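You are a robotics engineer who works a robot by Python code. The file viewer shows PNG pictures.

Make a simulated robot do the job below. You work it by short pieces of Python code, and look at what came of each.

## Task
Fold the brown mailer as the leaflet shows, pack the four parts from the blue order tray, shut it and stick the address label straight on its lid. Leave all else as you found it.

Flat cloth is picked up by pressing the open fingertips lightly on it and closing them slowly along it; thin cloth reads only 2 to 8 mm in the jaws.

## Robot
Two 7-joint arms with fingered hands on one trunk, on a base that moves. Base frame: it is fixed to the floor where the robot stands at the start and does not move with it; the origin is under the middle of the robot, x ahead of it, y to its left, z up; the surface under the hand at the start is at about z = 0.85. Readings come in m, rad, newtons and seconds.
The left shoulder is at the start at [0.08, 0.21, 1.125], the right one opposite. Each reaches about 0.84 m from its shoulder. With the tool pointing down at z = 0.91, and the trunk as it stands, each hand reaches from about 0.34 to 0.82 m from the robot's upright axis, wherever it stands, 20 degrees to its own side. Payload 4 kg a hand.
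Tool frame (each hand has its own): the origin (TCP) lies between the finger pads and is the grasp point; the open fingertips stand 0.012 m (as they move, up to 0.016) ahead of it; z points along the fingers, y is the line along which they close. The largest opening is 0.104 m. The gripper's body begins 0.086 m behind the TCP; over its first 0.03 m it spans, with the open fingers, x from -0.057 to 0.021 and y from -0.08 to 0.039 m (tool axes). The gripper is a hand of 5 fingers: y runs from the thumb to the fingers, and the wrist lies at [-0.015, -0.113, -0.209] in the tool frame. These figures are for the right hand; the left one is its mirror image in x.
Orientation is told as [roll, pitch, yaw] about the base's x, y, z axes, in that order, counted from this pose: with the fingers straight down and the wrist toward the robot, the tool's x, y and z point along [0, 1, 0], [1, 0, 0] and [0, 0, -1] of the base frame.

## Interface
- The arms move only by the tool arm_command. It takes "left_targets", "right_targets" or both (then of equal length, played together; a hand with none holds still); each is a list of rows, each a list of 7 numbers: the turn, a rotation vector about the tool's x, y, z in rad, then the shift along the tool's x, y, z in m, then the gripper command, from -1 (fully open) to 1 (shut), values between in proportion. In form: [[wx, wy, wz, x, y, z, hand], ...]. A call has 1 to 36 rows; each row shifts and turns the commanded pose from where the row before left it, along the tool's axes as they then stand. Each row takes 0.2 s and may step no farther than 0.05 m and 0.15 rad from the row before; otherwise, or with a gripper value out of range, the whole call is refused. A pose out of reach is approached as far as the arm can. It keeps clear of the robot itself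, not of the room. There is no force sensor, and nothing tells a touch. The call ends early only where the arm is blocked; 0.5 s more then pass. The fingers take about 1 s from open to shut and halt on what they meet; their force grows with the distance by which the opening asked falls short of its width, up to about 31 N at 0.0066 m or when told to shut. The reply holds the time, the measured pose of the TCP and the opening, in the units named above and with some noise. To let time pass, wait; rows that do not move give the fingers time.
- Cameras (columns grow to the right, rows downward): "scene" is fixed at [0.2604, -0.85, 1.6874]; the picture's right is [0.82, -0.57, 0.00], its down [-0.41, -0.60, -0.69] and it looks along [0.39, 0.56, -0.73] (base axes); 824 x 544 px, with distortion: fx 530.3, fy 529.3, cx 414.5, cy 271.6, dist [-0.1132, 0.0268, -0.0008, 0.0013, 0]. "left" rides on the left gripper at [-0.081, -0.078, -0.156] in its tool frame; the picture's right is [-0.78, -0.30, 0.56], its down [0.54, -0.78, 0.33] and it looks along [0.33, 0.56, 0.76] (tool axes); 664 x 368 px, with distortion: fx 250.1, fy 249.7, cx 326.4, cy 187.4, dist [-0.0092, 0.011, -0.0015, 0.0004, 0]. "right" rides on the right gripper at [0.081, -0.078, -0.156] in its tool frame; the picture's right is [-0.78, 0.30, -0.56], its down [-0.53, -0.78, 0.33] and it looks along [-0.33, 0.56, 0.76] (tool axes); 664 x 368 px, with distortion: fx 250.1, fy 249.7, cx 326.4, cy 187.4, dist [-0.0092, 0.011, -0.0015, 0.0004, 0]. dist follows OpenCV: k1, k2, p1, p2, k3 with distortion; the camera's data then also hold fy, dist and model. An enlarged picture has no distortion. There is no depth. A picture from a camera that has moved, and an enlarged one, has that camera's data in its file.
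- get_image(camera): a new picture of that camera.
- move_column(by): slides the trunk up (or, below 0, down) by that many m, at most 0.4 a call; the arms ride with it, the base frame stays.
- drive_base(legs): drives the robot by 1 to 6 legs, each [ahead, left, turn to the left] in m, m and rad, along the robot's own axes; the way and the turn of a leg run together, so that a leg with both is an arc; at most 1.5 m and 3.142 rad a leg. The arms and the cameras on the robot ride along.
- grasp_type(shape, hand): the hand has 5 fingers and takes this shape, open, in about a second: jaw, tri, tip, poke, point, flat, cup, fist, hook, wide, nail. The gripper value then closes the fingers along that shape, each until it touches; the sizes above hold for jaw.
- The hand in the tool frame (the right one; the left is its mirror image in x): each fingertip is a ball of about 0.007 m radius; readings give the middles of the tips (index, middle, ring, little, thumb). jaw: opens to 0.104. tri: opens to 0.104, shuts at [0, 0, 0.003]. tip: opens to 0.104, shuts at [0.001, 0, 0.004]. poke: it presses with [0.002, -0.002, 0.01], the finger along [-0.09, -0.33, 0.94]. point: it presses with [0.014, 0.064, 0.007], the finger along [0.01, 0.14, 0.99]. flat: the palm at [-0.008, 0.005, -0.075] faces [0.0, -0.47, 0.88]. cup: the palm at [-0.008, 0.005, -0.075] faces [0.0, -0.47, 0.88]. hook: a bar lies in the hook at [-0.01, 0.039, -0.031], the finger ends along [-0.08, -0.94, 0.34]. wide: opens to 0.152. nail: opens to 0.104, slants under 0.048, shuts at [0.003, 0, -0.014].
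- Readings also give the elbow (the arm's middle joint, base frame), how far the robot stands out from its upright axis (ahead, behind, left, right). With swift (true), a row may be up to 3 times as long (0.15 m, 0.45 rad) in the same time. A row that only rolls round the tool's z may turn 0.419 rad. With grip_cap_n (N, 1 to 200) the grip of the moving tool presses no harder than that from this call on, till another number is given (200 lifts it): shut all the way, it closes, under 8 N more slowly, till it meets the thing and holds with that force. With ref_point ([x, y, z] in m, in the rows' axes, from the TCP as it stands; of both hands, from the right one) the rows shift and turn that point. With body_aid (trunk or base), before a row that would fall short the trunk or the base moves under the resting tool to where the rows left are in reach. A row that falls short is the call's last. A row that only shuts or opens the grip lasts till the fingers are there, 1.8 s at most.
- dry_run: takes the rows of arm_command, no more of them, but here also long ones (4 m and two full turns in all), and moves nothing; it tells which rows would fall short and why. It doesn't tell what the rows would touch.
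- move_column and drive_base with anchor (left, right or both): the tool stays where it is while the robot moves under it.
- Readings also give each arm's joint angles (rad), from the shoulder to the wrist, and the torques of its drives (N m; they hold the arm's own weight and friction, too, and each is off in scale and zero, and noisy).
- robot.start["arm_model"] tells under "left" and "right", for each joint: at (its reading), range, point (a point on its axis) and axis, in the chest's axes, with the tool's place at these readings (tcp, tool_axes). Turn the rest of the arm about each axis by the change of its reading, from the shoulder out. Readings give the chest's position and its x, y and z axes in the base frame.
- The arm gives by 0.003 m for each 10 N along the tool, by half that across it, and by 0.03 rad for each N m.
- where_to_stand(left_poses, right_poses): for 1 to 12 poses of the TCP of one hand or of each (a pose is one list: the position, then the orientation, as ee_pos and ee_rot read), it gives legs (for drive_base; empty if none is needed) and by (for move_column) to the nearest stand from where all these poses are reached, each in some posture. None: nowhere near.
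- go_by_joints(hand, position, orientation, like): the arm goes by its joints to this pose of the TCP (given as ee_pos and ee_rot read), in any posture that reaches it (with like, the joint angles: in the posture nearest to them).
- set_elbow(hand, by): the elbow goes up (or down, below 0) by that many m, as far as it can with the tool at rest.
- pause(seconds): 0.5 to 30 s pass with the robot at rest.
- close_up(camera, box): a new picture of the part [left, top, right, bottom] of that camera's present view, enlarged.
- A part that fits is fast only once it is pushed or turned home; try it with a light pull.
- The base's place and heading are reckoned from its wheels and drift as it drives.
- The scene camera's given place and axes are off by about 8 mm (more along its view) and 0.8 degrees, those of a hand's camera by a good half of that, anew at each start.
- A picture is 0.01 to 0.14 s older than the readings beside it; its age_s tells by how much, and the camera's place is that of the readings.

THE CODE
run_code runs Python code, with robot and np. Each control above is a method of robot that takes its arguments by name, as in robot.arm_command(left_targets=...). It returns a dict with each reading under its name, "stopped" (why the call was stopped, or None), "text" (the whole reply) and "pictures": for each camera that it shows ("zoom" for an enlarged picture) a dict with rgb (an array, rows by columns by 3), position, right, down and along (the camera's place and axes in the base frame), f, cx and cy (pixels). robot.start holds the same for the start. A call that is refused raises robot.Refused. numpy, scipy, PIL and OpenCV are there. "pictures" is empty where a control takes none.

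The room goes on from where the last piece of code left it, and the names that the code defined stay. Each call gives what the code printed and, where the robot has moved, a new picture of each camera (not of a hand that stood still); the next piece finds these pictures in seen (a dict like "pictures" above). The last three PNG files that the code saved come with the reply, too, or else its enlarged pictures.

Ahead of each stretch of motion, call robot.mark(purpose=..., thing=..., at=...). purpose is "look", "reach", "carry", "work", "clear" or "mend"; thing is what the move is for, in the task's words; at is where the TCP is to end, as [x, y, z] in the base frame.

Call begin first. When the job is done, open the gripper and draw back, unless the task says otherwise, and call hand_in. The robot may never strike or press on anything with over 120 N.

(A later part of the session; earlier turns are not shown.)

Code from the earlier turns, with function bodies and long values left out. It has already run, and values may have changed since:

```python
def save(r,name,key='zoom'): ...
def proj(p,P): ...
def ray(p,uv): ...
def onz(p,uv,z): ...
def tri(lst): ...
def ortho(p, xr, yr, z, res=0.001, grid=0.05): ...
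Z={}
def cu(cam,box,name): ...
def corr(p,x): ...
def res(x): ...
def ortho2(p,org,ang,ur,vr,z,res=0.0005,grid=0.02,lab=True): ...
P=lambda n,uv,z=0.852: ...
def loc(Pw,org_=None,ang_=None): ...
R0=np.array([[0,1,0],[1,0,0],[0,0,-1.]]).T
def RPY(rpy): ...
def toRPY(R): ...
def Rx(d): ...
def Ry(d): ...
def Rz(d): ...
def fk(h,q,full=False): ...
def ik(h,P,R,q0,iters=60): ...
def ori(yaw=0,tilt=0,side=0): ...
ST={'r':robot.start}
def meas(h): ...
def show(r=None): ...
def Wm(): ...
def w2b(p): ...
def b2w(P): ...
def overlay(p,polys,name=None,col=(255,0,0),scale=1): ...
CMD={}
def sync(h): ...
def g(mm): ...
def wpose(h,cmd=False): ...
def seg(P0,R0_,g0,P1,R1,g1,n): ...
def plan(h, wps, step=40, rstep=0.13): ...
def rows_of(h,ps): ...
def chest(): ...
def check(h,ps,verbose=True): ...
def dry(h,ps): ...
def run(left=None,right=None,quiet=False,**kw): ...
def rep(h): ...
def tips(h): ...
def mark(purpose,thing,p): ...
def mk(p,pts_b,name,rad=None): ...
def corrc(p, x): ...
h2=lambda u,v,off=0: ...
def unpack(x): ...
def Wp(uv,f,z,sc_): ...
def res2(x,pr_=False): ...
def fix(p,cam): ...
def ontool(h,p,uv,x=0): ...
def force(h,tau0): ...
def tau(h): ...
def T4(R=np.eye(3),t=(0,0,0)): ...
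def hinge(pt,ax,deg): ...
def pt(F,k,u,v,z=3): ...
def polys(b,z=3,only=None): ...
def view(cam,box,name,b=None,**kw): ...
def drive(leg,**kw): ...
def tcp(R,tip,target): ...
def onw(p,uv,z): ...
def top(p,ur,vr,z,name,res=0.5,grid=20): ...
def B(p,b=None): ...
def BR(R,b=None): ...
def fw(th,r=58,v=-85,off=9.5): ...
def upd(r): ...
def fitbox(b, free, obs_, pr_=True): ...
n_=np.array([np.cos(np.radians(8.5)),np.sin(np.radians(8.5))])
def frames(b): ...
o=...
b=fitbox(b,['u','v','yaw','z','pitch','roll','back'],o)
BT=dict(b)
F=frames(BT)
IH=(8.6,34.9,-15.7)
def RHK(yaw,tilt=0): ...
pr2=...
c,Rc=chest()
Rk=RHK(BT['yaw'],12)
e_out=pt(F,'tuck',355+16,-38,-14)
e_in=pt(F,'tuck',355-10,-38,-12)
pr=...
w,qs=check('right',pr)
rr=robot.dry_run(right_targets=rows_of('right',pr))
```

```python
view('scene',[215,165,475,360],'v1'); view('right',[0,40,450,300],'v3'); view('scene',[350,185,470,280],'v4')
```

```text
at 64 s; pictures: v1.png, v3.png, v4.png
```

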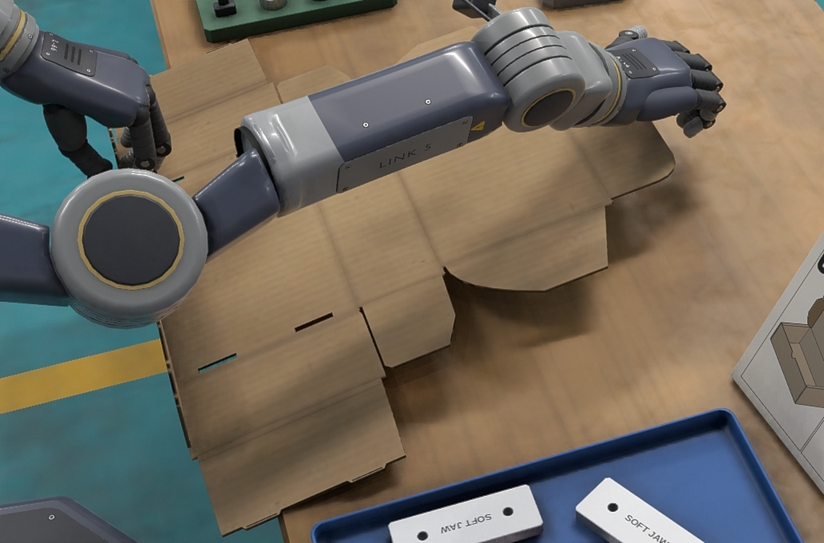

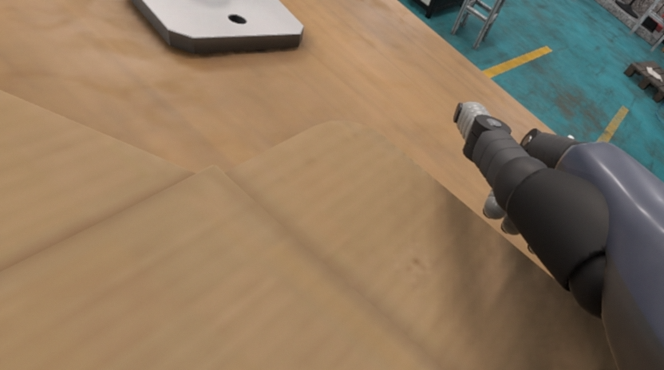

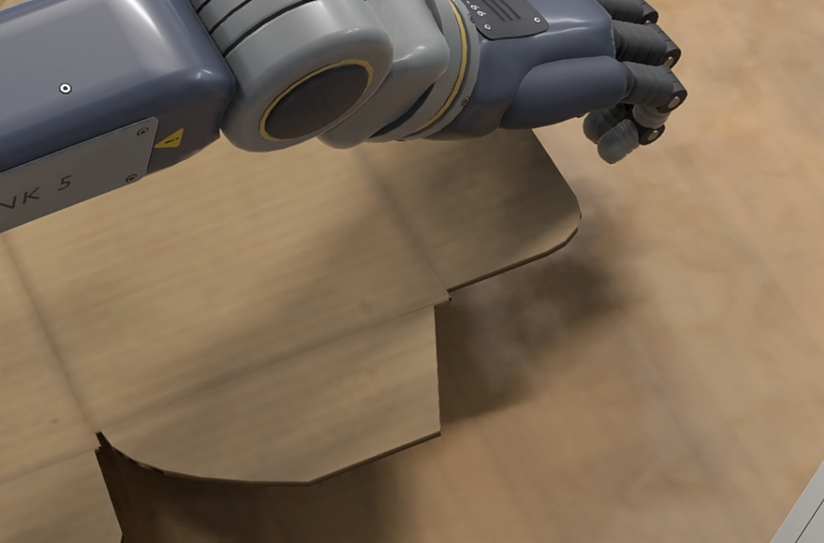

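```python
o=[(Z['v1'],(223,535),'iR',(-68.4,-262)),(Z['v1'],(405,456),'iR',(68.4,-262)),(Z['v1'],(217,361),'base',(-39.3,-109)),(Z['v1'],(314,322),'base',(39.3,-109)),(Z['v1'],(360,307),'base',(76.5,-113.5)),(Z['v1'],(248,39),'iL',(68.4,262)),
(Z['v4'],(440,431),'wR',(261,-166.7)),(Z['v4'],(100,431),'lid',(147,-105.5)),(Z['v4'],(450,298),'lid',(290,-105)),(Z['v3'],(216,165),'lid',(290,105)),(Z['v3'],(195,172),'wL',(284,105.5))]
BT=fitbox(BT,['u','v','yaw','z','pitch','roll','back'],o); F=frames(BT)
def onpanel(p,uv,F,k,z=3):
    o_,d=ray(p,uv); o_=b2w(o_); d=d@Wm(); Mi=np.linalg.inv(F[k]); o_=(Mi@np.append(o_,1))[:3]; d=Mi[:3,:3]@d; return (o_+d*(z-o_[2])/d[2])[:2]
for p,uv in [(Z['v4'],(540,140)),(Z['v4'],(575,192)),(Z['v4'],(560,243)),(Z['v3'],(440,186)),(Z['v3'],(540,265)),(Z['v3'],(300,133))]: print(onpanel(p,uv,F,'tuck').round(1))
Mi=np.linalg.inv(F['tuck']); print((np.c_[tips('right'),np.ones(5)]@Mi.T)[:,:3].round(1))
```

```text
{'u': -229.9, 'v': -36.4, 'yaw': 10.3, 'z': 7.9, 'pitch': 11.3, 'roll': -0.7, 'back': -3.3} res [2.5 1.7 1.9 0.3 0.8 1.2 1.3 1.5 1.8 2.5 1. ]
[353.7 -41. ]
[354.  -75.3]
[337.7 -98.3]
[350.8  41.8]
[352.5 -17. ]
[324.1 100.1]
[[379.8  16.9 -14.2]
 [387.2   2.6 -25.1]
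 [387.4 -16.2 -24.8]
 [384.7 -40.2 -15.5]
 [380.3  54.   22. ]]
at 64 s; pictures: none, as the robot has not moved
```

```python
Rk=RHK(BT['yaw']-1,10)
e1=pt(F,'tuck',365,2,-15); e2=pt(F,'tuck',343,-2,-13); e3=pt(F,'tuck',342,-2,-4)
mark('reach','lid of the brown mailer',tcp(Rk,IH,e3))
r=run(None,plan('right',[(tcp(Rk,IH,e1),Rk,None,1),(tcp(Rk,IH,e2),None,None,2),(tcp(Rk,IH,e3),None,None,1)]))
view('scene',[350,185,470,280],'v4',BT); view('right',[150,60,450,300],'v3',BT)
print((np.c_[tips('right'),np.ones(5)]@Mi.T)[:,:3].round(1))
```

```text
right at [75.8  6.  34.6] err [ 0.4 -0.9  1.6] rot err [-0.  -0.1 -0.1] gap 40.1 q [ 0.13  1.25 -1.11  0.83  0.99 -0.82  0.32]
[[342.1  -4.5  -1.5]
 [347.  -19.9 -12.3]
 [344.5 -38.6 -11.5]
 [339.1 -61.3  -2.6]
 [349.4  32.9  33.6]]
at 66 s; pictures: scene, right, v4.png, v3.png
```

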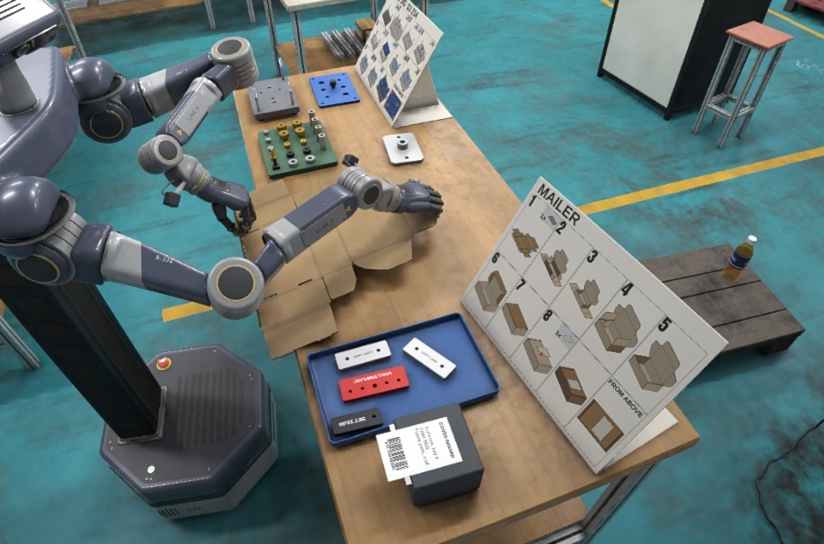

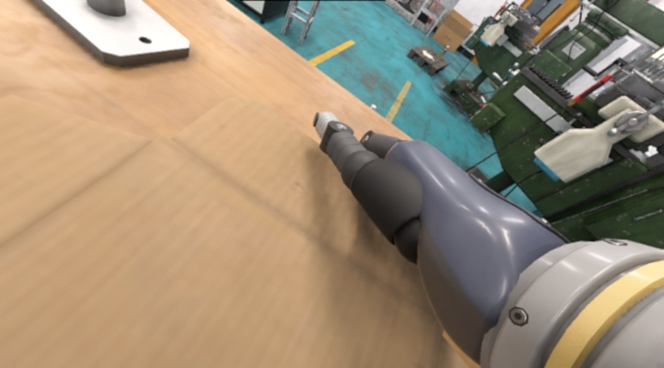

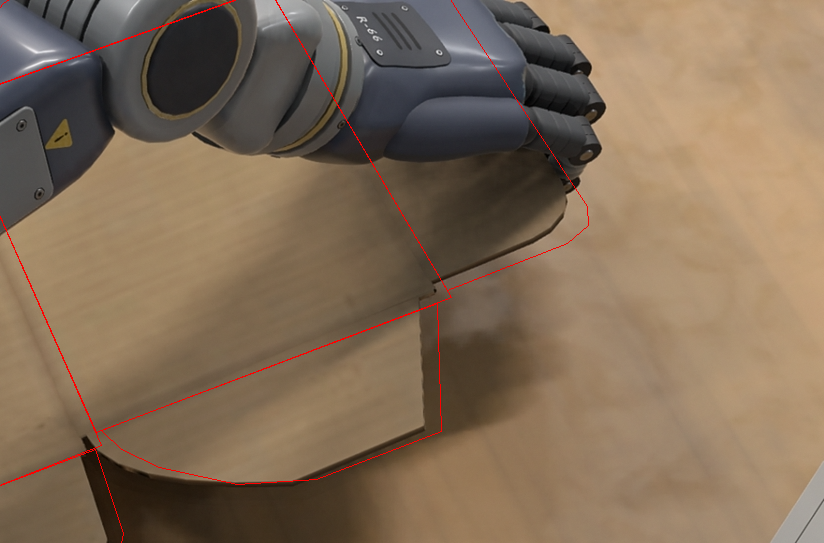

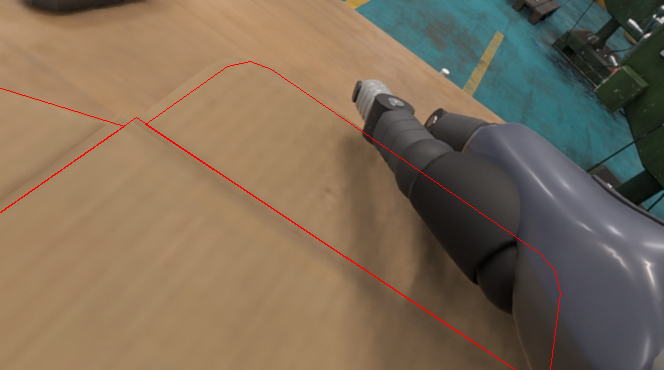

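```python
pL,_=wpose('left',True); pR,RR_=wpose('right',True)
n3=np.append(n_,0)
mark('carry','brown mailer',pL+n3*30+[0,0,5])
r=run(plan('left',[(pL+n3*30+[0,0,5],None,None,4)]),plan('right',[(pR+n3*28+[1,-8,0],None,None,4)]))
BX=dict(BT,u=-203,v=-34,yaw=9,z=0,pitch=0,roll=0,back=12)
hl=B((15,228,15)); RH=BR(ori(-15))
mark('reach','side panel of the brown mailer',hl)
pL,_=wpose('left',True)
r=run(plan('left',[(None,None,g(40),1),(pL+[0,0,48],None,None,2),(hl+[-25,-25,75],RH,g(64),5),(hl+[0,0,35],None,None,2)]))
print(np.array(ST['r']['left_fingertips'])*1000)
view('scene',[215,165,475,360],'v1'); view('left',[200,0,664,368],'v2'); view('scene',[350,185,470,280],'v4')
```

```text
left at [-282.7   24.8   50.7] err [-2.9  1.5  0.7] rot err [-0.3  0.1 -0.1] gap 0.1 q [ 0.35  1.69 -1.71  2.24  0.96 -1.59  1.91]
right at [103.3   3.6  33.7] err [-0.8  0.5  0.7] rot err [-0.  -0.1 -0.1] gap 39.8 q [ 0.05  1.3  -1.05  0.62  1.08 -0.78  0.16]
left at [-226.   194.5   51.3] err [-2.1  1.   1.3] rot err [-0.2  0.1 -0.2] gap 62.0 q [ 1.22  1.62 -1.67  2.25  0.98 -1.1   1.1 ]
[[ -5.4  38.9   4.9]
 [ 10.9  38.5   3.5]
 [ 27.4  39.9   0. ]
 [ 43.2  41.4 -11.9]
 [  0.2 -40.1   3.1]]
at 71 s; pictures: scene, right, left, v1.png, v2.png, v4.png
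```

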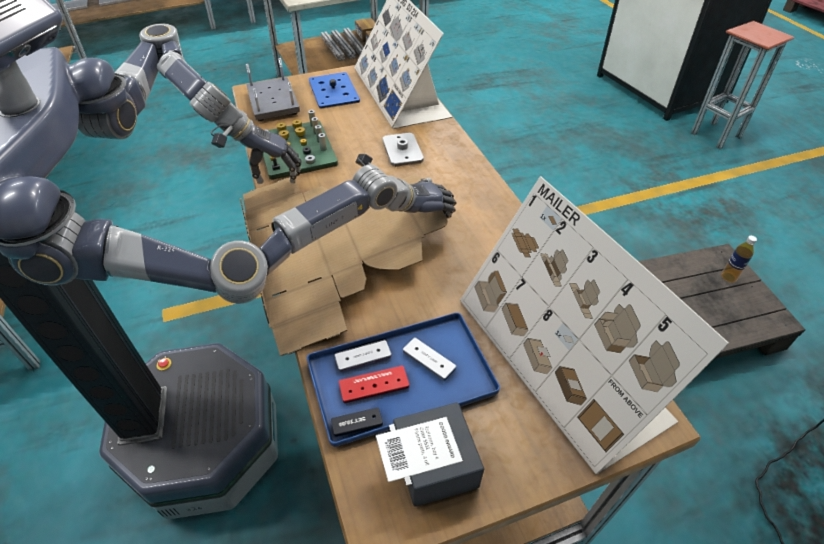

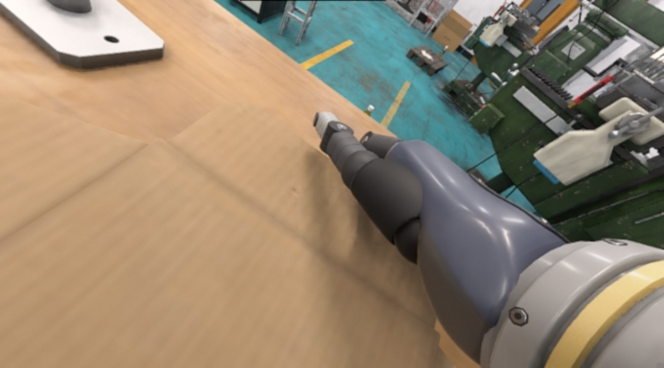

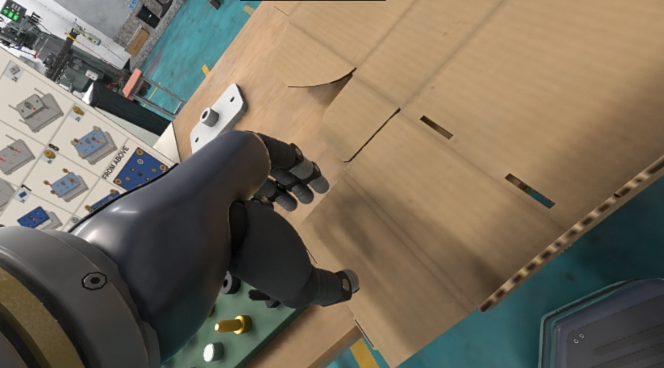

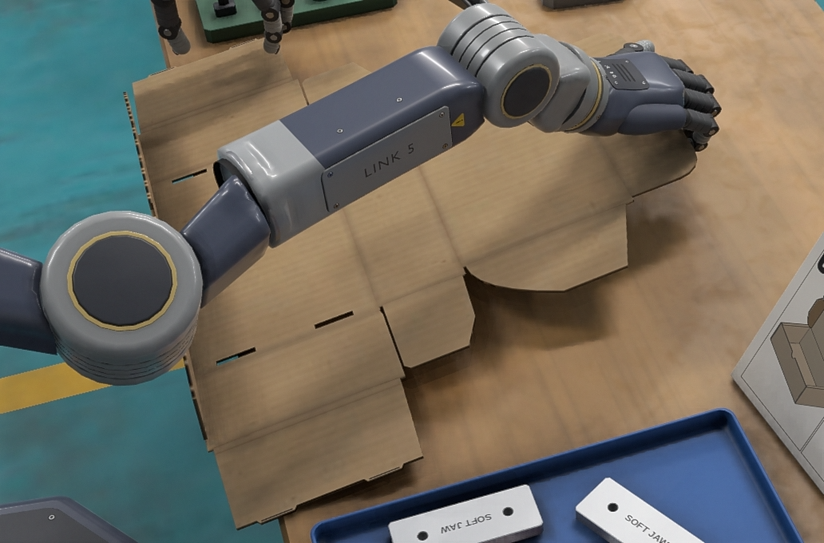

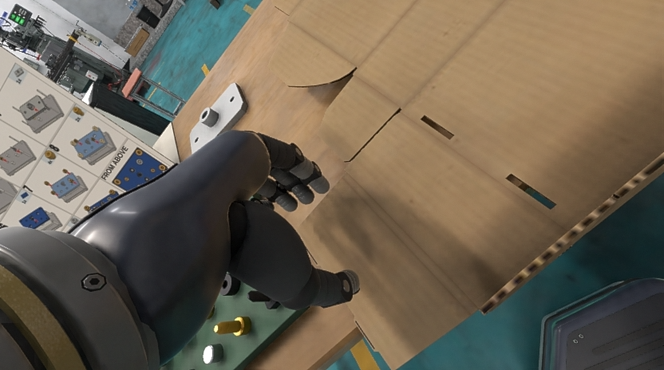

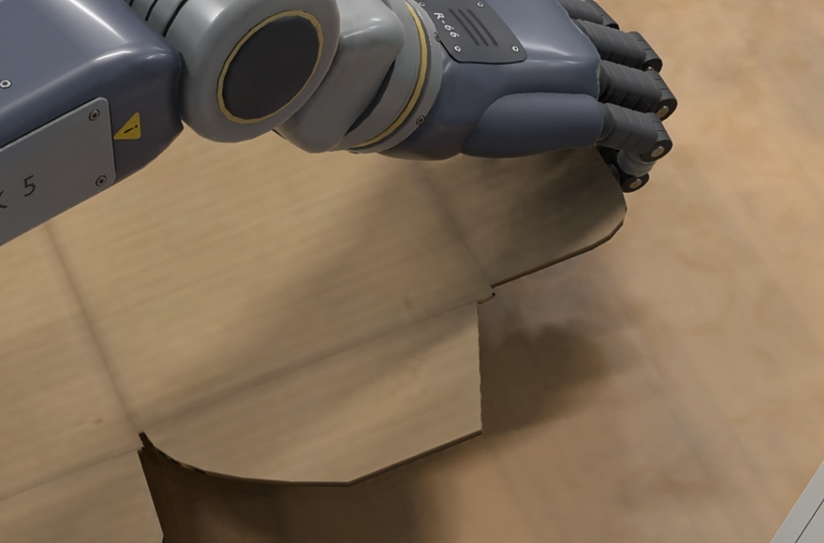

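```python
o=[(Z['v1'],(237,528),'iR',(-68.4,-262)),(Z['v1'],(423,456),'iR',(68.4,-262)),(Z['v1'],(236,356),'base',(-39.3,-109)),(Z['v1'],(334,320),'base',(39.3,-109)),(Z['v1'],(381,306),'base',(76.5,-113.5)),(Z['v1'],(132,83),'iL',(-68.4,262)),(Z['v1'],(189,176),'base',(-39.3,109)),
(Z['v4'],(482,429),'wR',(261,-166.7)),(Z['v4'],(145,432),'lid',(147,-105.5)),(Z['v4'],(494,294),'lid',(290,-105)),(Z['v2'],(532,191),'base',(-39.3,109)),(Z['v2'],(438,127),'base',(39.3,109)),(Z['v2'],(356,68),'lid',(147,105.5)),(Z['v2'],(400,109),'base',(76.5,113.5))]
BT=fitbox(BT,['u','v','yaw','z','pitch','roll','back'],o); F=frames(BT)
print((np.c_[tips('right'),np.ones(5)]@np.linalg.inv(F['tuck']).T)[:,:3].round(1))
print((np.c_[tips('left'),np.ones(5)]@np.linalg.inv(F['base']).T)[:,:3].round(1))
for k,u,v in [('base',-74.5,116),('base',-74.5,-116),('iL',-23,238),('iL',-68,262),('iR',-68,-262)]:
    p=pt(F,k,u,v,0); print(k,u,v,p.round(0),'inside edge',round(p[0]*n_[0]+p[1]*n_[1]+249.7))
```

```text
{'u': -213.1, 'v': -31.2, 'yaw': 9.4, 'z': 5.3, 'pitch': 7.8, 'roll': -0.2, 'back': 2.0} res [1.8 2.  1.2 1.5 1.7 0.8 0.8 1.2 3.1 1.7 1.6 1.4 1.  0.9]
[[349.1  -7.5  -4.4]
 [355.4 -22.9 -15.5]
 [353.2 -41.6 -14.5]
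 [347.1 -64.3  -5.2]
 [358.3  30.3  29.8]]
[[ 65.1 209.   33.3]
 [ 69.2 224.9  34.2]
 [ 75.4 240.4  36.8]
 [ 82.6 255.2  47.8]
 [ -8.6 235.5  45.4]]
base -74.5 116 [-305.   71.   -5.] inside edge -41
base -74.5 -116 [-267. -158.   -4.] inside edge -38
iL -23 238 [-274.  200.    1.] inside edge 8
iL -68 262 [-322.  216.   -5.] inside edge -37
iR -68 -262 [-237. -301.   -3.] inside edge -29
at 71 s; pictures: none, as the robot has not moved
```

```python
BX=dict(BT,u=-212.7,z=0,pitch=0,roll=0,back=12)
hl=B((15,228,8.5)); RH=BR(ori(-15))+0
pR,_=wpose('right',True)
CMD['left']=(CMD['left'][0]+Wm()@np.array([-2,1,0.8])/1000,CMD['left'][1])
mark('work','side panel of the brown mailer',hl)
r=run(plan('left',[(hl+[0,0,24],RH,g(60),2),(hl+[0,0,9],None,None,3),(hl,None,None,2)]),plan('right',[(pR-n3*5,None,None,2),(pR-n3*7+[0,0,2],None,None,3)]))
print(tips('left').round(1),tau('left'))
view('scene',[215,165,475,360],'v1',BX); view('left',[200,0,664,368],'v2',BX); view('scene',[350,185,470,280],'v4',BX)
```

```text
left at [-234.   194.5   15. ] err [ 1.  -1.7  6.5] rot err [-0.2 -0.2  0.2] gap 59.8 q [ 1.23  1.52 -1.8   2.26  0.8  -1.09  1.14]
right at [95.6  2.1 35.3] err [-1.6 -0.   0.3] rot err [-0.1 -0.3 -0.2] gap 39.9 q [ 0.08  1.3  -1.09  0.67  1.08 -0.79  0.2 ]
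[[-197.6  184.6   11. ]
 [-196.1  201.6   11.5]
 [-193.7  218.4   15.2]
 [-189.8  231.7   27.1]
 [-271.2  198.    12.1]] [-0.09  5.23 -4.54  0.74  1.23 -0.38 -0.25]
at 74 s; pictures: scene, right, left, v1.png, v2.png, v4.png
```

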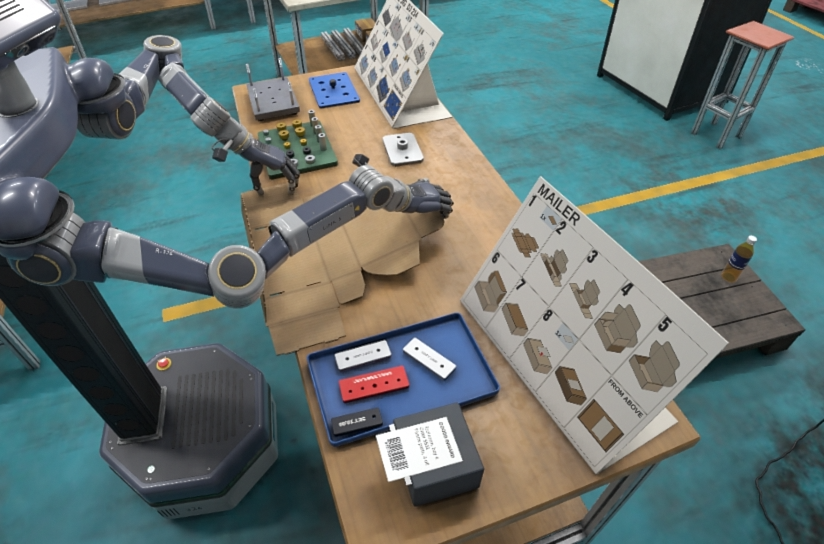

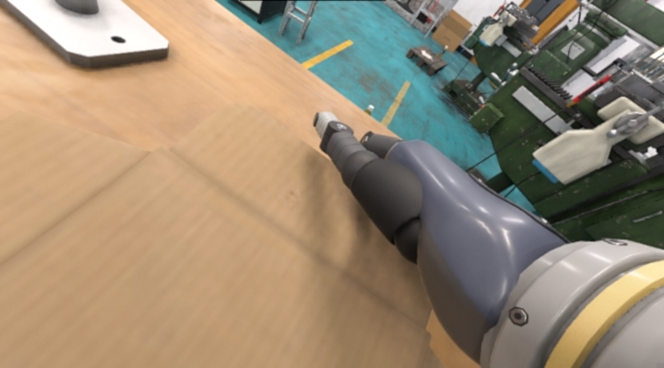

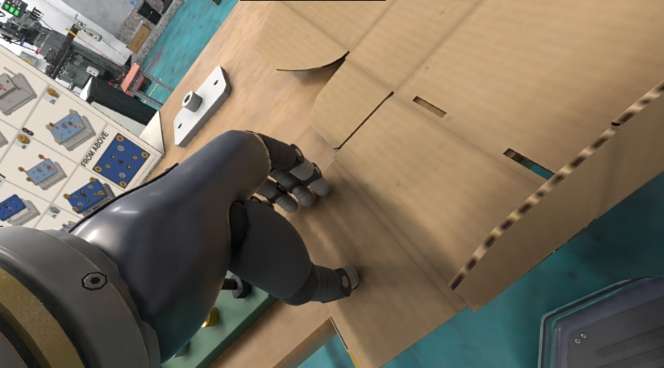

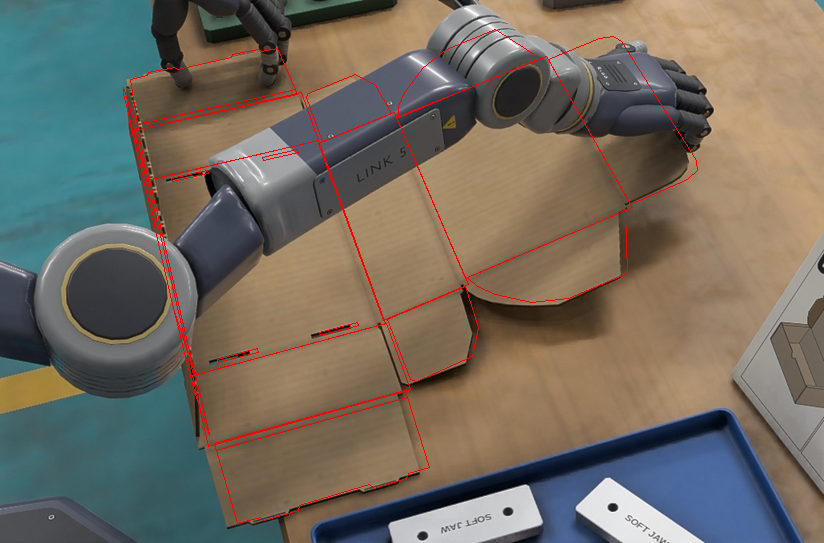

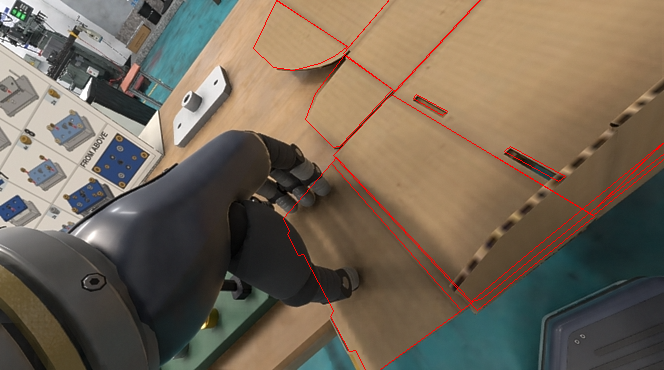

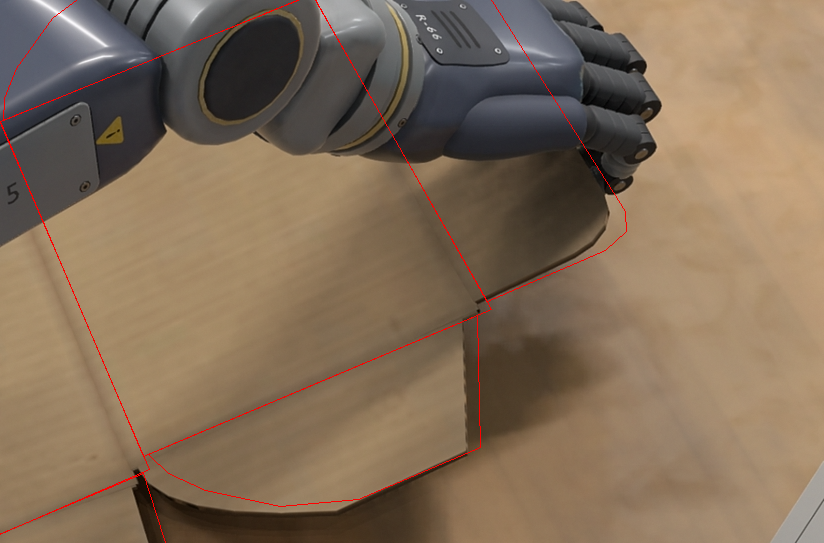

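```python
BX.update(u=-215,v=-32.5,yaw=8.9)
HT=np.array([[8.6,34.9,-15.7],[-9.6,40.4,-7.7],[-28.6,32.9,-14.3],[-47.9,24.6,-29]])
def chain(th,s=None,e=10):
    # elastic bend of lid and tuck creases for a push at s from the lid crease
    s=207.5-e if s is None else s; te=min(th,48); lam=tu=0
    for _ in range(8):
        c=max(0,s-144); a=min(s,144)
        Ml=c+a*np.cos(np.radians(tu)); Mb=Ml+71.5*np.cos(np.radians(lam+tu))
        lam=te*1.076*Ml/Mb; tu=te*1.124*c/Mb
    return dict(back=th,lid=lam,tuck=tu),s
def hookpose(st,s,v,R,b=None):
    F=frames(dict(b or BX,**st)); k='tuck' if s>144 else 'lid'; M=F[k]; nrm=M[:3,2]
    off=HT@R.T; P0=pt(F,k,146+s,v,0)-off[0]
    dist=((P0+off)-M[:3,3])@nrm
    return P0-nrm*(dist.max()+7.5)
wp=[]
for th,e,v,tl in [(9,11,-7,10),(13,12,-4,9),(18,14,2,8),(23,16,10,7),(28,18,18,6),(33,20,26,6),(38,22,33,6),(43,24,38,6),(48,25,40,6)]:
    st,s=chain(th,None,e); R=RHK(BX['yaw'],tl); P_=hookpose(st,s,v,R); wp.append((P_,R,None,1)); print({k:round(x) for k,x in st.items()},P_.round(0))
print(wpose('right',True)[0])
pr=plan('right',wp); check('right',pr); dry('right',pr)
```

```text
{'back': 9, 'lid': 7, 'tuck': 2} [90. -2. 37.]
{'back': 13, 'lid': 10, 'tuck': 3} [80. -1. 67.]
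{'back': 18, 'lid': 14, 'tuck': 4} [ 62.   2. 101.]
{'back': 23, 'lid': 18, 'tuck': 5} [ 39.   6. 131.]
{'back': 28, 'lid': 23, 'tuck': 6} [ 12.  10. 158.]
{'back': 33, 'lid': 27, 'tuck': 7} [-19.  14. 181.]
{'back': 38, 'lid': 31, 'tuck': 7} [-52.  16. 198.]
{'back': 43, 'lid': 36, 'tuck': 8} [-87.  15. 210.]
{'back': 48, 'lid': 41, 'tuck': 9} [-125.   11.  217.]
[97.21492819  2.05825186 34.97443928]
right ik worst 0.0001 end q [ 0.35  1.52 -1.03  1.64  1.08 -1.48  0.89]
right dry: every row is in reach
right fingertips at the last pose, as now bent (base frame): [[0.639, 0.0, 1.087], [0.642, -0.016, 1.077], [0.634, -0.035, 1.079], [0.622, -0.054, 1.088], [0.654, 0.035, 1.122]]
at 74 s; pictures: scene
```

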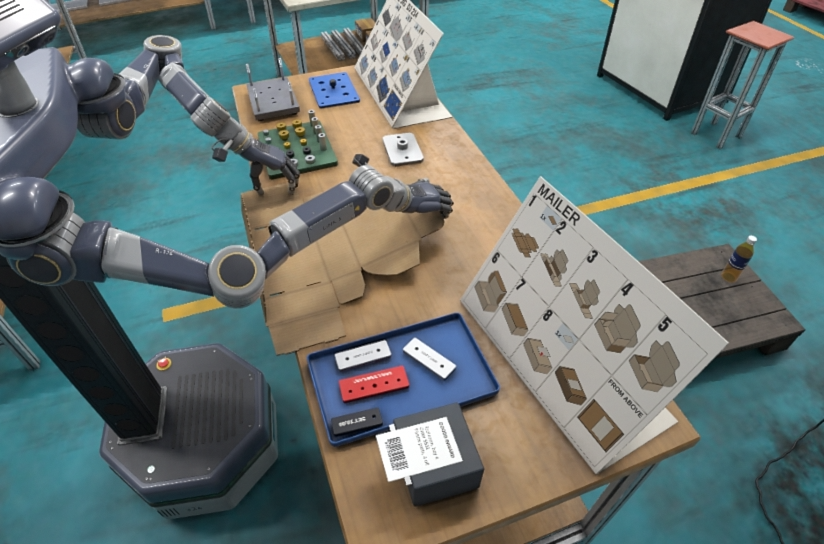

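```python
wp=[]
for th,e,v,tl in [(10.5,6,-7,10),(14,8,-4,9),(18,11,2,8),(23,14,10,7),(28,17,18,6),(33,20,26,6),(38,22,33,6),(43,24,38,6),(48,25,40,6)]:
    st,s=chain(th,None,e); R=RHK(BX['yaw'],tl); wp.append((hookpose(st,s,v,R),R,None,1))
mark('work','back wall of the brown mailer',wp[-1][0])
r=run(None,plan('right',wp)); print(tau('right'))
b=dict(BX,**st)
view('scene',[200,90,480,360],'v1',b); view('left',[200,0,664,368],'v2',b)
```

```text
right at [-125.4   11.3  218.4] err [-0.8  0.1  1.1] rot err [ 0.6 -0.7 -0.3] gap 39.9 q [ 0.35  1.51 -1.02  1.67  1.06 -1.49  0.9 ]
[-1.69  8.32  4.03  0.83  0.34  0.16 -0.12]
at 76 s; pictures: scene, right, v1.png, v2.png
```

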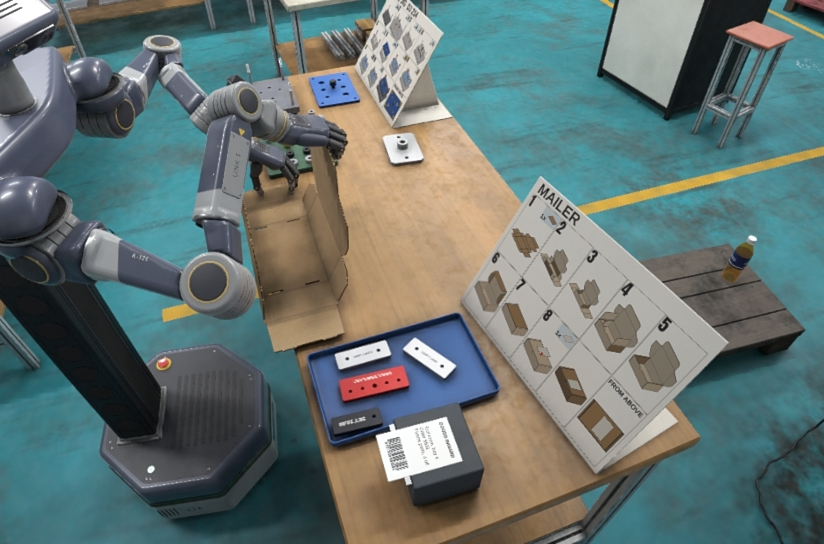

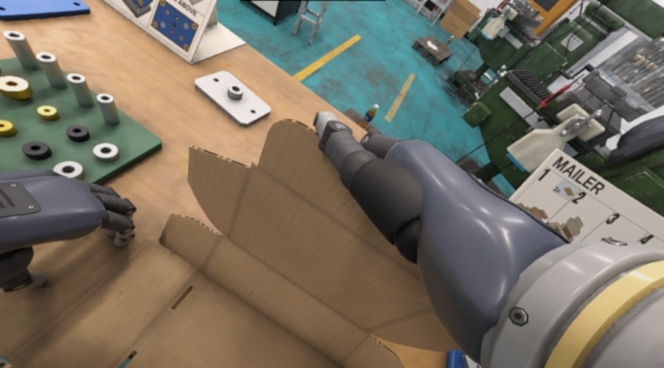

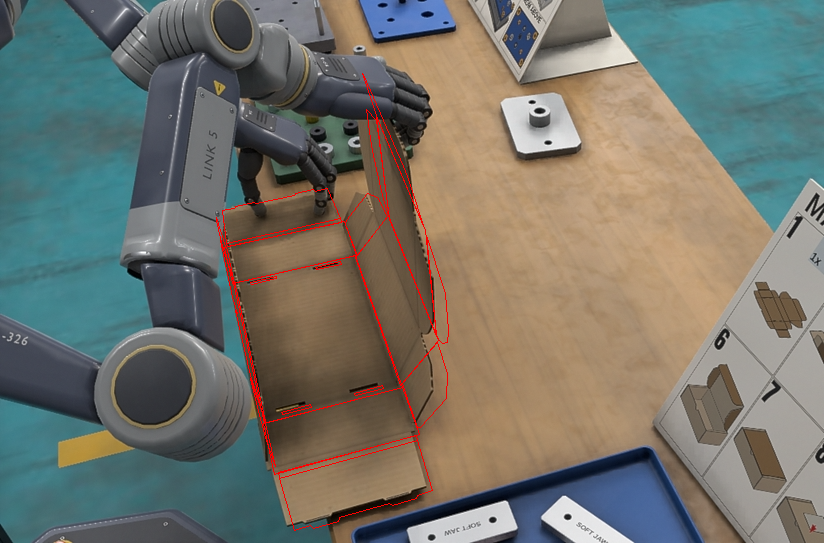

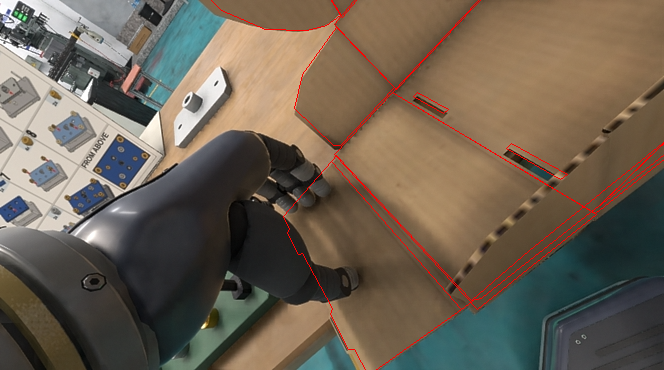

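```python
view('scene',[270,150,400,360],'v1'); view('right',[120,90,460,368],'v3'); view('left',[200,0,664,368],'v2')
```

```text
at 76 s; pictures: v1.png, v3.png, v2.png
```

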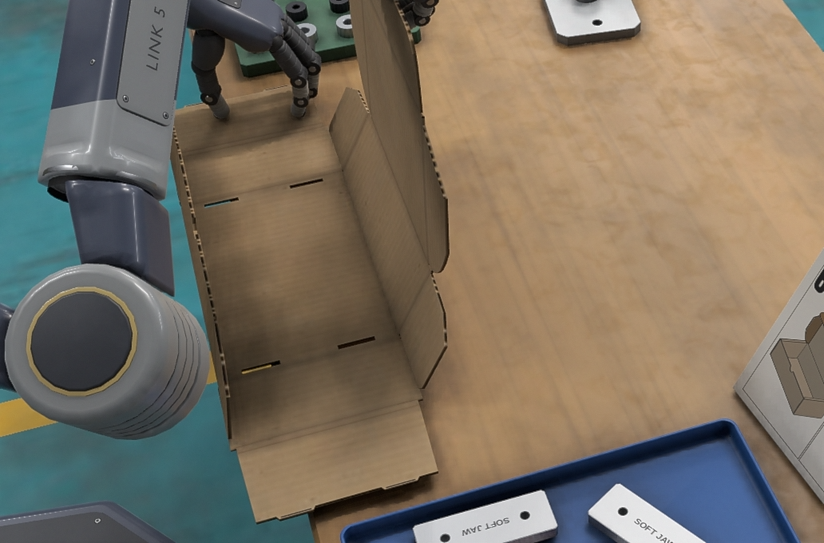

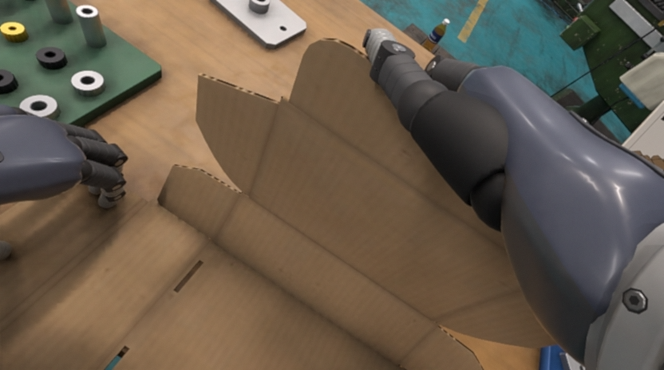

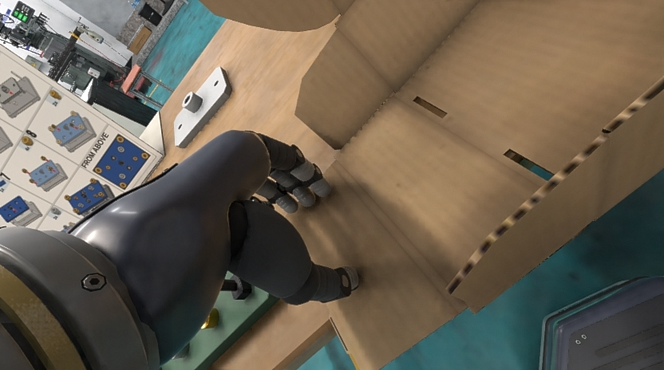

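```python
o=[(Z['v1'],(256,522),'iR',(-68.4,-262)),(Z['v1'],(438,471),'iR',(68.4,-262)),(Z['v1'],(261,367),'base',(-39.3,-109)),(Z['v1'],(356,342),'base',(39.3,-109)),(Z['v1'],(221,202),'base',(-39.3,109)),(Z['v1'],(306,183),'base',(39.3,109)),
(Z['v1'],(445,347),'ebR',(127.5,-182.3)),(Z['v2'],(529,164),'base',(-39.3,109)),(Z['v2'],(431,107),'base',(39.3,109)),(Z['v2'],(295,116),'ebL',(127.5,182.3)),(Z['v2'],(338,19),'lid',(147,105.5)),
(Z['v3'],(199,75),'wL',(261,166.7)),(Z['v3'],(281,98),'lid',(290,105)),(Z['v3'],(243,193),'lid',(147,105.5)),(Z['v3'],(174,166),'ebL',(127.5,182.3)),(Z['v3'],(189,276),'base',(39.3,109)),(Z['v3'],(355,47),'tuck',(353.5,0),(353.5,50))]
b=fitbox(b,['u','v','yaw','roll','z','back','lid','tuck'],o); F=frames(b)
print((np.c_[tips('right'),np.ones(5)]@np.linalg.inv(F['tuck']).T)[:,:3].round(1))
BX.update(u=b['u'],v=b['v'],yaw=b['yaw'])
def RH2(yaw,tilt,side): return Rz(BX['yaw']+yaw)@Ry(-tilt)@Rx(side)@R0
def chain2(th,s):
    st,s=chain(th,s); st['lid']*=0.87; return st,s
wp=[]
for th,s,v,yw,tl,sd in [(62,180,40,12,4,12),(71,178,40,16,0,12),(80,174,40,24,-4,11),(89,166,38,33,-7,10),(98,152,36,42,-9,8),(107,135,32,49,-10,6),(116,116,28,54,-10,4),(124,98,24,56,-10,2),(131,84,20,56,-10,0),(136,78,20,56,-10,0),(139,78,20,56,-10,0)]:
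    st,s=chain2(th,s); R=RH2(yw,tl,sd); P_=hookpose(st,s,v,R); wp.append((P_,R,None,1))
    Fq=frames(dict(BX,**st)); M=Fq['lid']
    body=np.array([[48.6,49,-42,8],[20,-35,-100,18],[-15,-72,-150,42],[-15,-113,-209,50],[81,-78,-156,26]])
    cl=((P_+body[:,:3]@R.T)-M[:3,3])@-M[:3,2]-body[:,3]
    print({k:round(x) for k,x in st.items()},P_.round(0),'clear',cl.round(0))
pr=plan('right',wp); w,qs=check('right',pr); dry('right',pr)
c,Rc=chest(); print([b2w(c+Rc@fk('right',q,True)[2][3]).round(0) for q in qs[::3]])
```

```text
{'u': -218.1, 'v': -30.2, 'yaw': 8.2, 'roll': -1.4, 'z': 0.9, 'back': 58.3, 'lid': 28.1, 'tuck': -1.8} res [0.6 1.2 0.9 1.2 3.  2.9 1.8 3.8 1.1 1.8 4.3 2.5 2.2 4.3 3.2 2.9 0. ]
[[323.8  31.7  -1.3]
 [315.1  15.9  -9.6]
 [315.3  -2.8  -7.5]
 [323.1 -26.9  -0.6]
 [361.1  68.2  -2.5]]
{'back': 62, 'lid': 36, 'tuck': 9} [-167.    5.  225.] clear [   3.  -77. -126. -167. -133.]
{'back': 71, 'lid': 36, 'tuck': 8} [-203.   -2.  225.] clear [   8.  -54.  -89. -115.  -95.]
{'back': 80, 'lid': 35, 'tuck': 7} [-234.  -12.  218.] clear [ 10. -27. -44. -53. -56.]
{'back': 89, 'lid': 34, 'tuck': 5} [-258.  -23.  203.] clear [ 11.  -1.  -2.   6. -18.]
{'back': 98, 'lid': 33, 'tuck': 2} [-271.  -31.  182.] clear [11. 21. 34. 54. 14.]
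{'back': 107, 'lid': 31, 'tuck': 0} [-278.  -40.  156.] clear [10. 37. 59. 89. 39.]
{'back': 116, 'lid': 30, 'tuck': 0} [-280.  -46.  129.] clear [ 10.  48.  76. 114.  59.]
{'back': 124, 'lid': 28, 'tuck': 0} [-277.  -50.  106.] clear [ 11.  56.  87. 129.  74.]
{'back': 131, 'lid': 26, 'tuck': 0} [-274.  -54.   89.] clear [ 13.  63.  95. 140.  85.]
{'back': 136, 'lid': 25, 'tuck': 0} [-276.  -54.   78.] clear [ 17.  69. 102. 150.  98.]
{'back': 139, 'lid': 25, 'tuck': 0} [-280.  -55.   73.] clear [ 19.  74. 107. 157. 107.]
right ik worst 0.0 end q [ 0.59  1.17 -1.21  2.04  1.26 -1.59  0.17]
right dry: every row is in reach
right fingertips at the last pose, as now bent (base frame): [[0.461, 0.029, 0.931], [0.474, 0.017, 0.925], [0.482, 0.001, 0.932], [0.49, -0.018, 0.947], [0.449, 0.074, 0.954]]
[array([-291., -343.,  253.]), array([-296., -353.,  249.]), array([-302., -360.,  230.]), array([-323., -375.,  187.]), array([-344., -387.,  158.])]
at 76 s; pictures: scene
```

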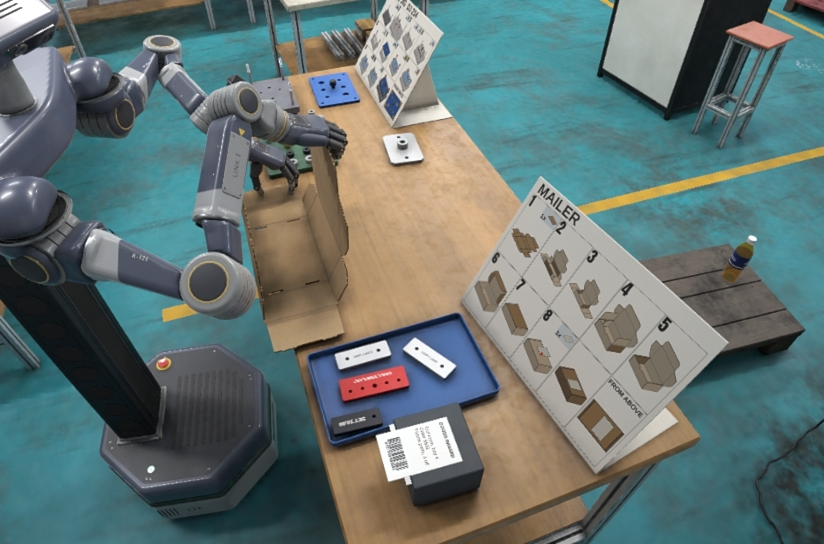

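```python
def chain2(th,s):
    st,s=chain(th,s); st['lid']*=0.7; st['tuck']*=0.7; return st,s
wp=[]
for th,s,v,yw,tl,sd in [(66,181,38,12,4,12),(76,180,40,16,0,12),(86,176,40,24,-4,11),(96,168,38,33,-7,10),(105,152,36,42,-9,8),(114,134,32,49,-10,6),(122,114,28,54,-10,4),(129,96,24,56,-10,2),(135,82,20,56,-10,0),(139,80,20,56,-10,0)]:
    st,s=chain2(th,s); R=RH2(yw,tl,sd); P_=hookpose(st,s,v,R); wp.append((P_,R,None,1))
pr=plan('right',wp); check('right',pr)
mark('work','back wall of the brown mailer',wp[-1][0])
r=run(None,pr); print(tau('right'))
b=dict(BX,**st)
view('scene',[200,150,400,360],'v1',b); view('left',[200,0,664,368],'v2',b)
```

```text
right ik worst 0.0 end q [ 0.58  1.18 -1.19  2.03  1.27 -1.61  0.17]
right at [-281.3  -53.4   79.4] err [-2.1  1.3  1.7] rot err [ 0.1 -0.2 -0.3] gap 39.7 q [ 0.58  1.19 -1.2   2.05  1.26 -1.6   0.19]
[-1.06  5.88  3.7   0.77  0.05  0.43 -0.09]
at 79 s; pictures: scene, right, v1.png, v2.png
```

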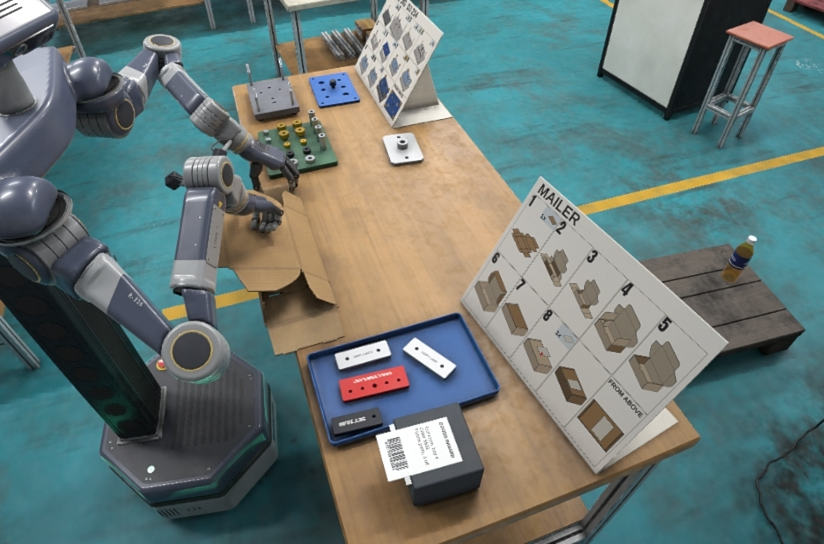

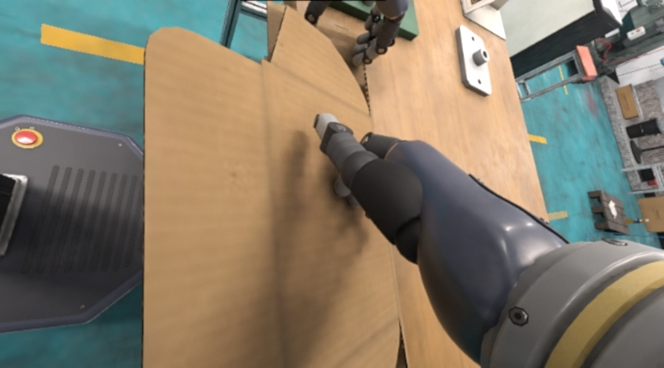

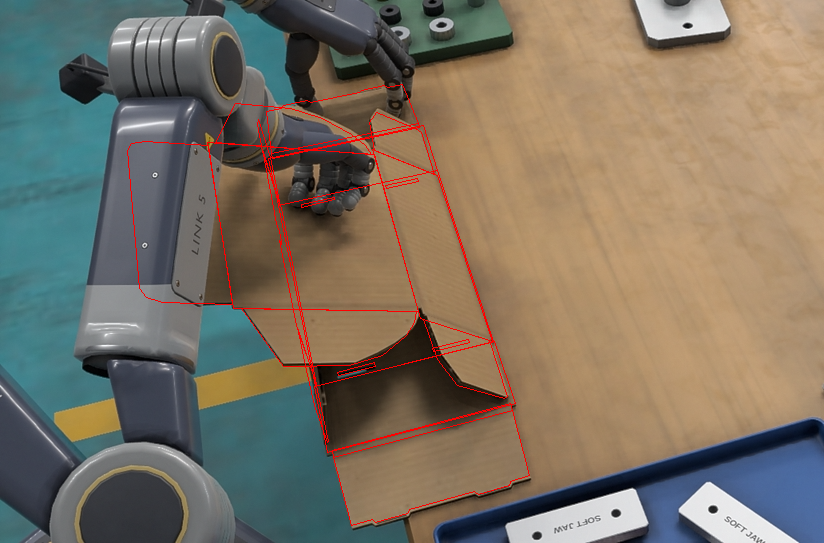

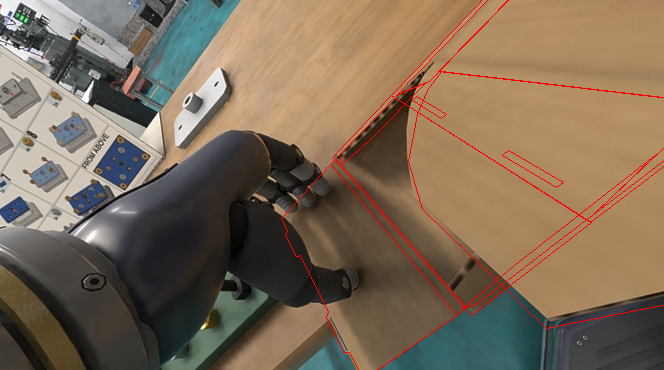

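```python
wp=[]
for th,lam,s,v,yw,tl,sd in [(131,18,104,18,54,-10,1),(124,15.5,138,14,48,-10,3),(116,13,164,8,40,-8,6),(109,10,180,0,32,-4,9),(102,6.5,188,-8,24,0,10),(95,3,193,-14,20,4,10),(88,0,199,-20,20,6,10)]:
    R=RH2(yw,tl,sd); wp.append((hookpose(dict(back=th,lid=lam,tuck=lam*0.15*(s>144)),s,v,R),R,None,1))
Pe=wp[-1][0]
wp+=[(Pe+[3,-3,26],RH2(24,8,8),None,1),(Pe+[-35,-12,32],RH2(36,8,5),None,2),(B((-20,-50,262)),RH2(58,6,0),None,3),(B((-22,-45,190)),RH2(80,0,0),None,3)]
print([w[0].round(0) for w in wp])
pr=plan('right',wp); check('right',pr); dry('right',pr)
```

```text
[array([-287.,  -57.,  107.]), array([-298.,  -61.,  147.]), array([-292.,  -62.,  187.]), array([-270.,  -62.,  216.]), array([-236.,  -60.,  236.]), array([-194.,  -58.,  246.]), array([-150.,  -57.,  251.]), array([-147.,  -60.,  277.]), array([-185.,  -69.,  283.]), array([-231.,  -83.,  262.]), array([-233.,  -78.,  190.])]
right ik worst 0.0 end q [ 0.53  1.31 -0.81  1.71  1.68 -1.76 -0.4 ]
right dry: every row is in reach
right fingertips at the last pose, as now bent (base frame): [[0.479, -0.006, 1.054], [0.496, -0.011, 1.049], [0.51, -0.024, 1.054], [0.523, -0.041, 1.068], [0.448, 0.026, 1.079]]
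at 79 s; pictures: scene
```

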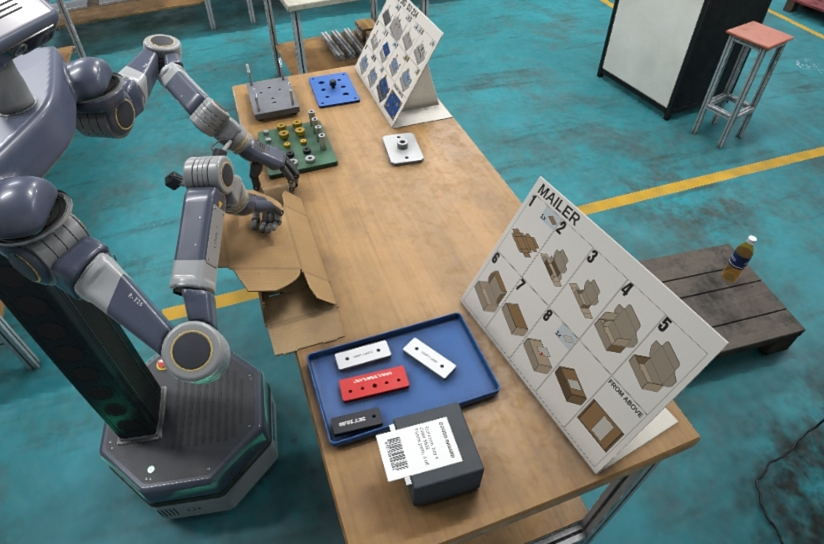

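```python
mark('clear','lid of the brown mailer',wp[8][0])
r=run(None,plan('right',wp[:9]))
b=dict(BX,back=89,lid=0,tuck=0)
view('scene',[230,130,420,360],'v1',b); view('left',[200,0,664,368],'v2',b)
```

```text
right at [-187.   -69.6  283.4] err [-2.5 -0.3  0.4] rot err [ 0.2 -0.2 -0.1] gap 39.7 q [ 0.6   1.56 -0.78  1.75  1.49 -1.59  0.37]
at 83 s; pictures: scene, right, v1.png, v2.png
```

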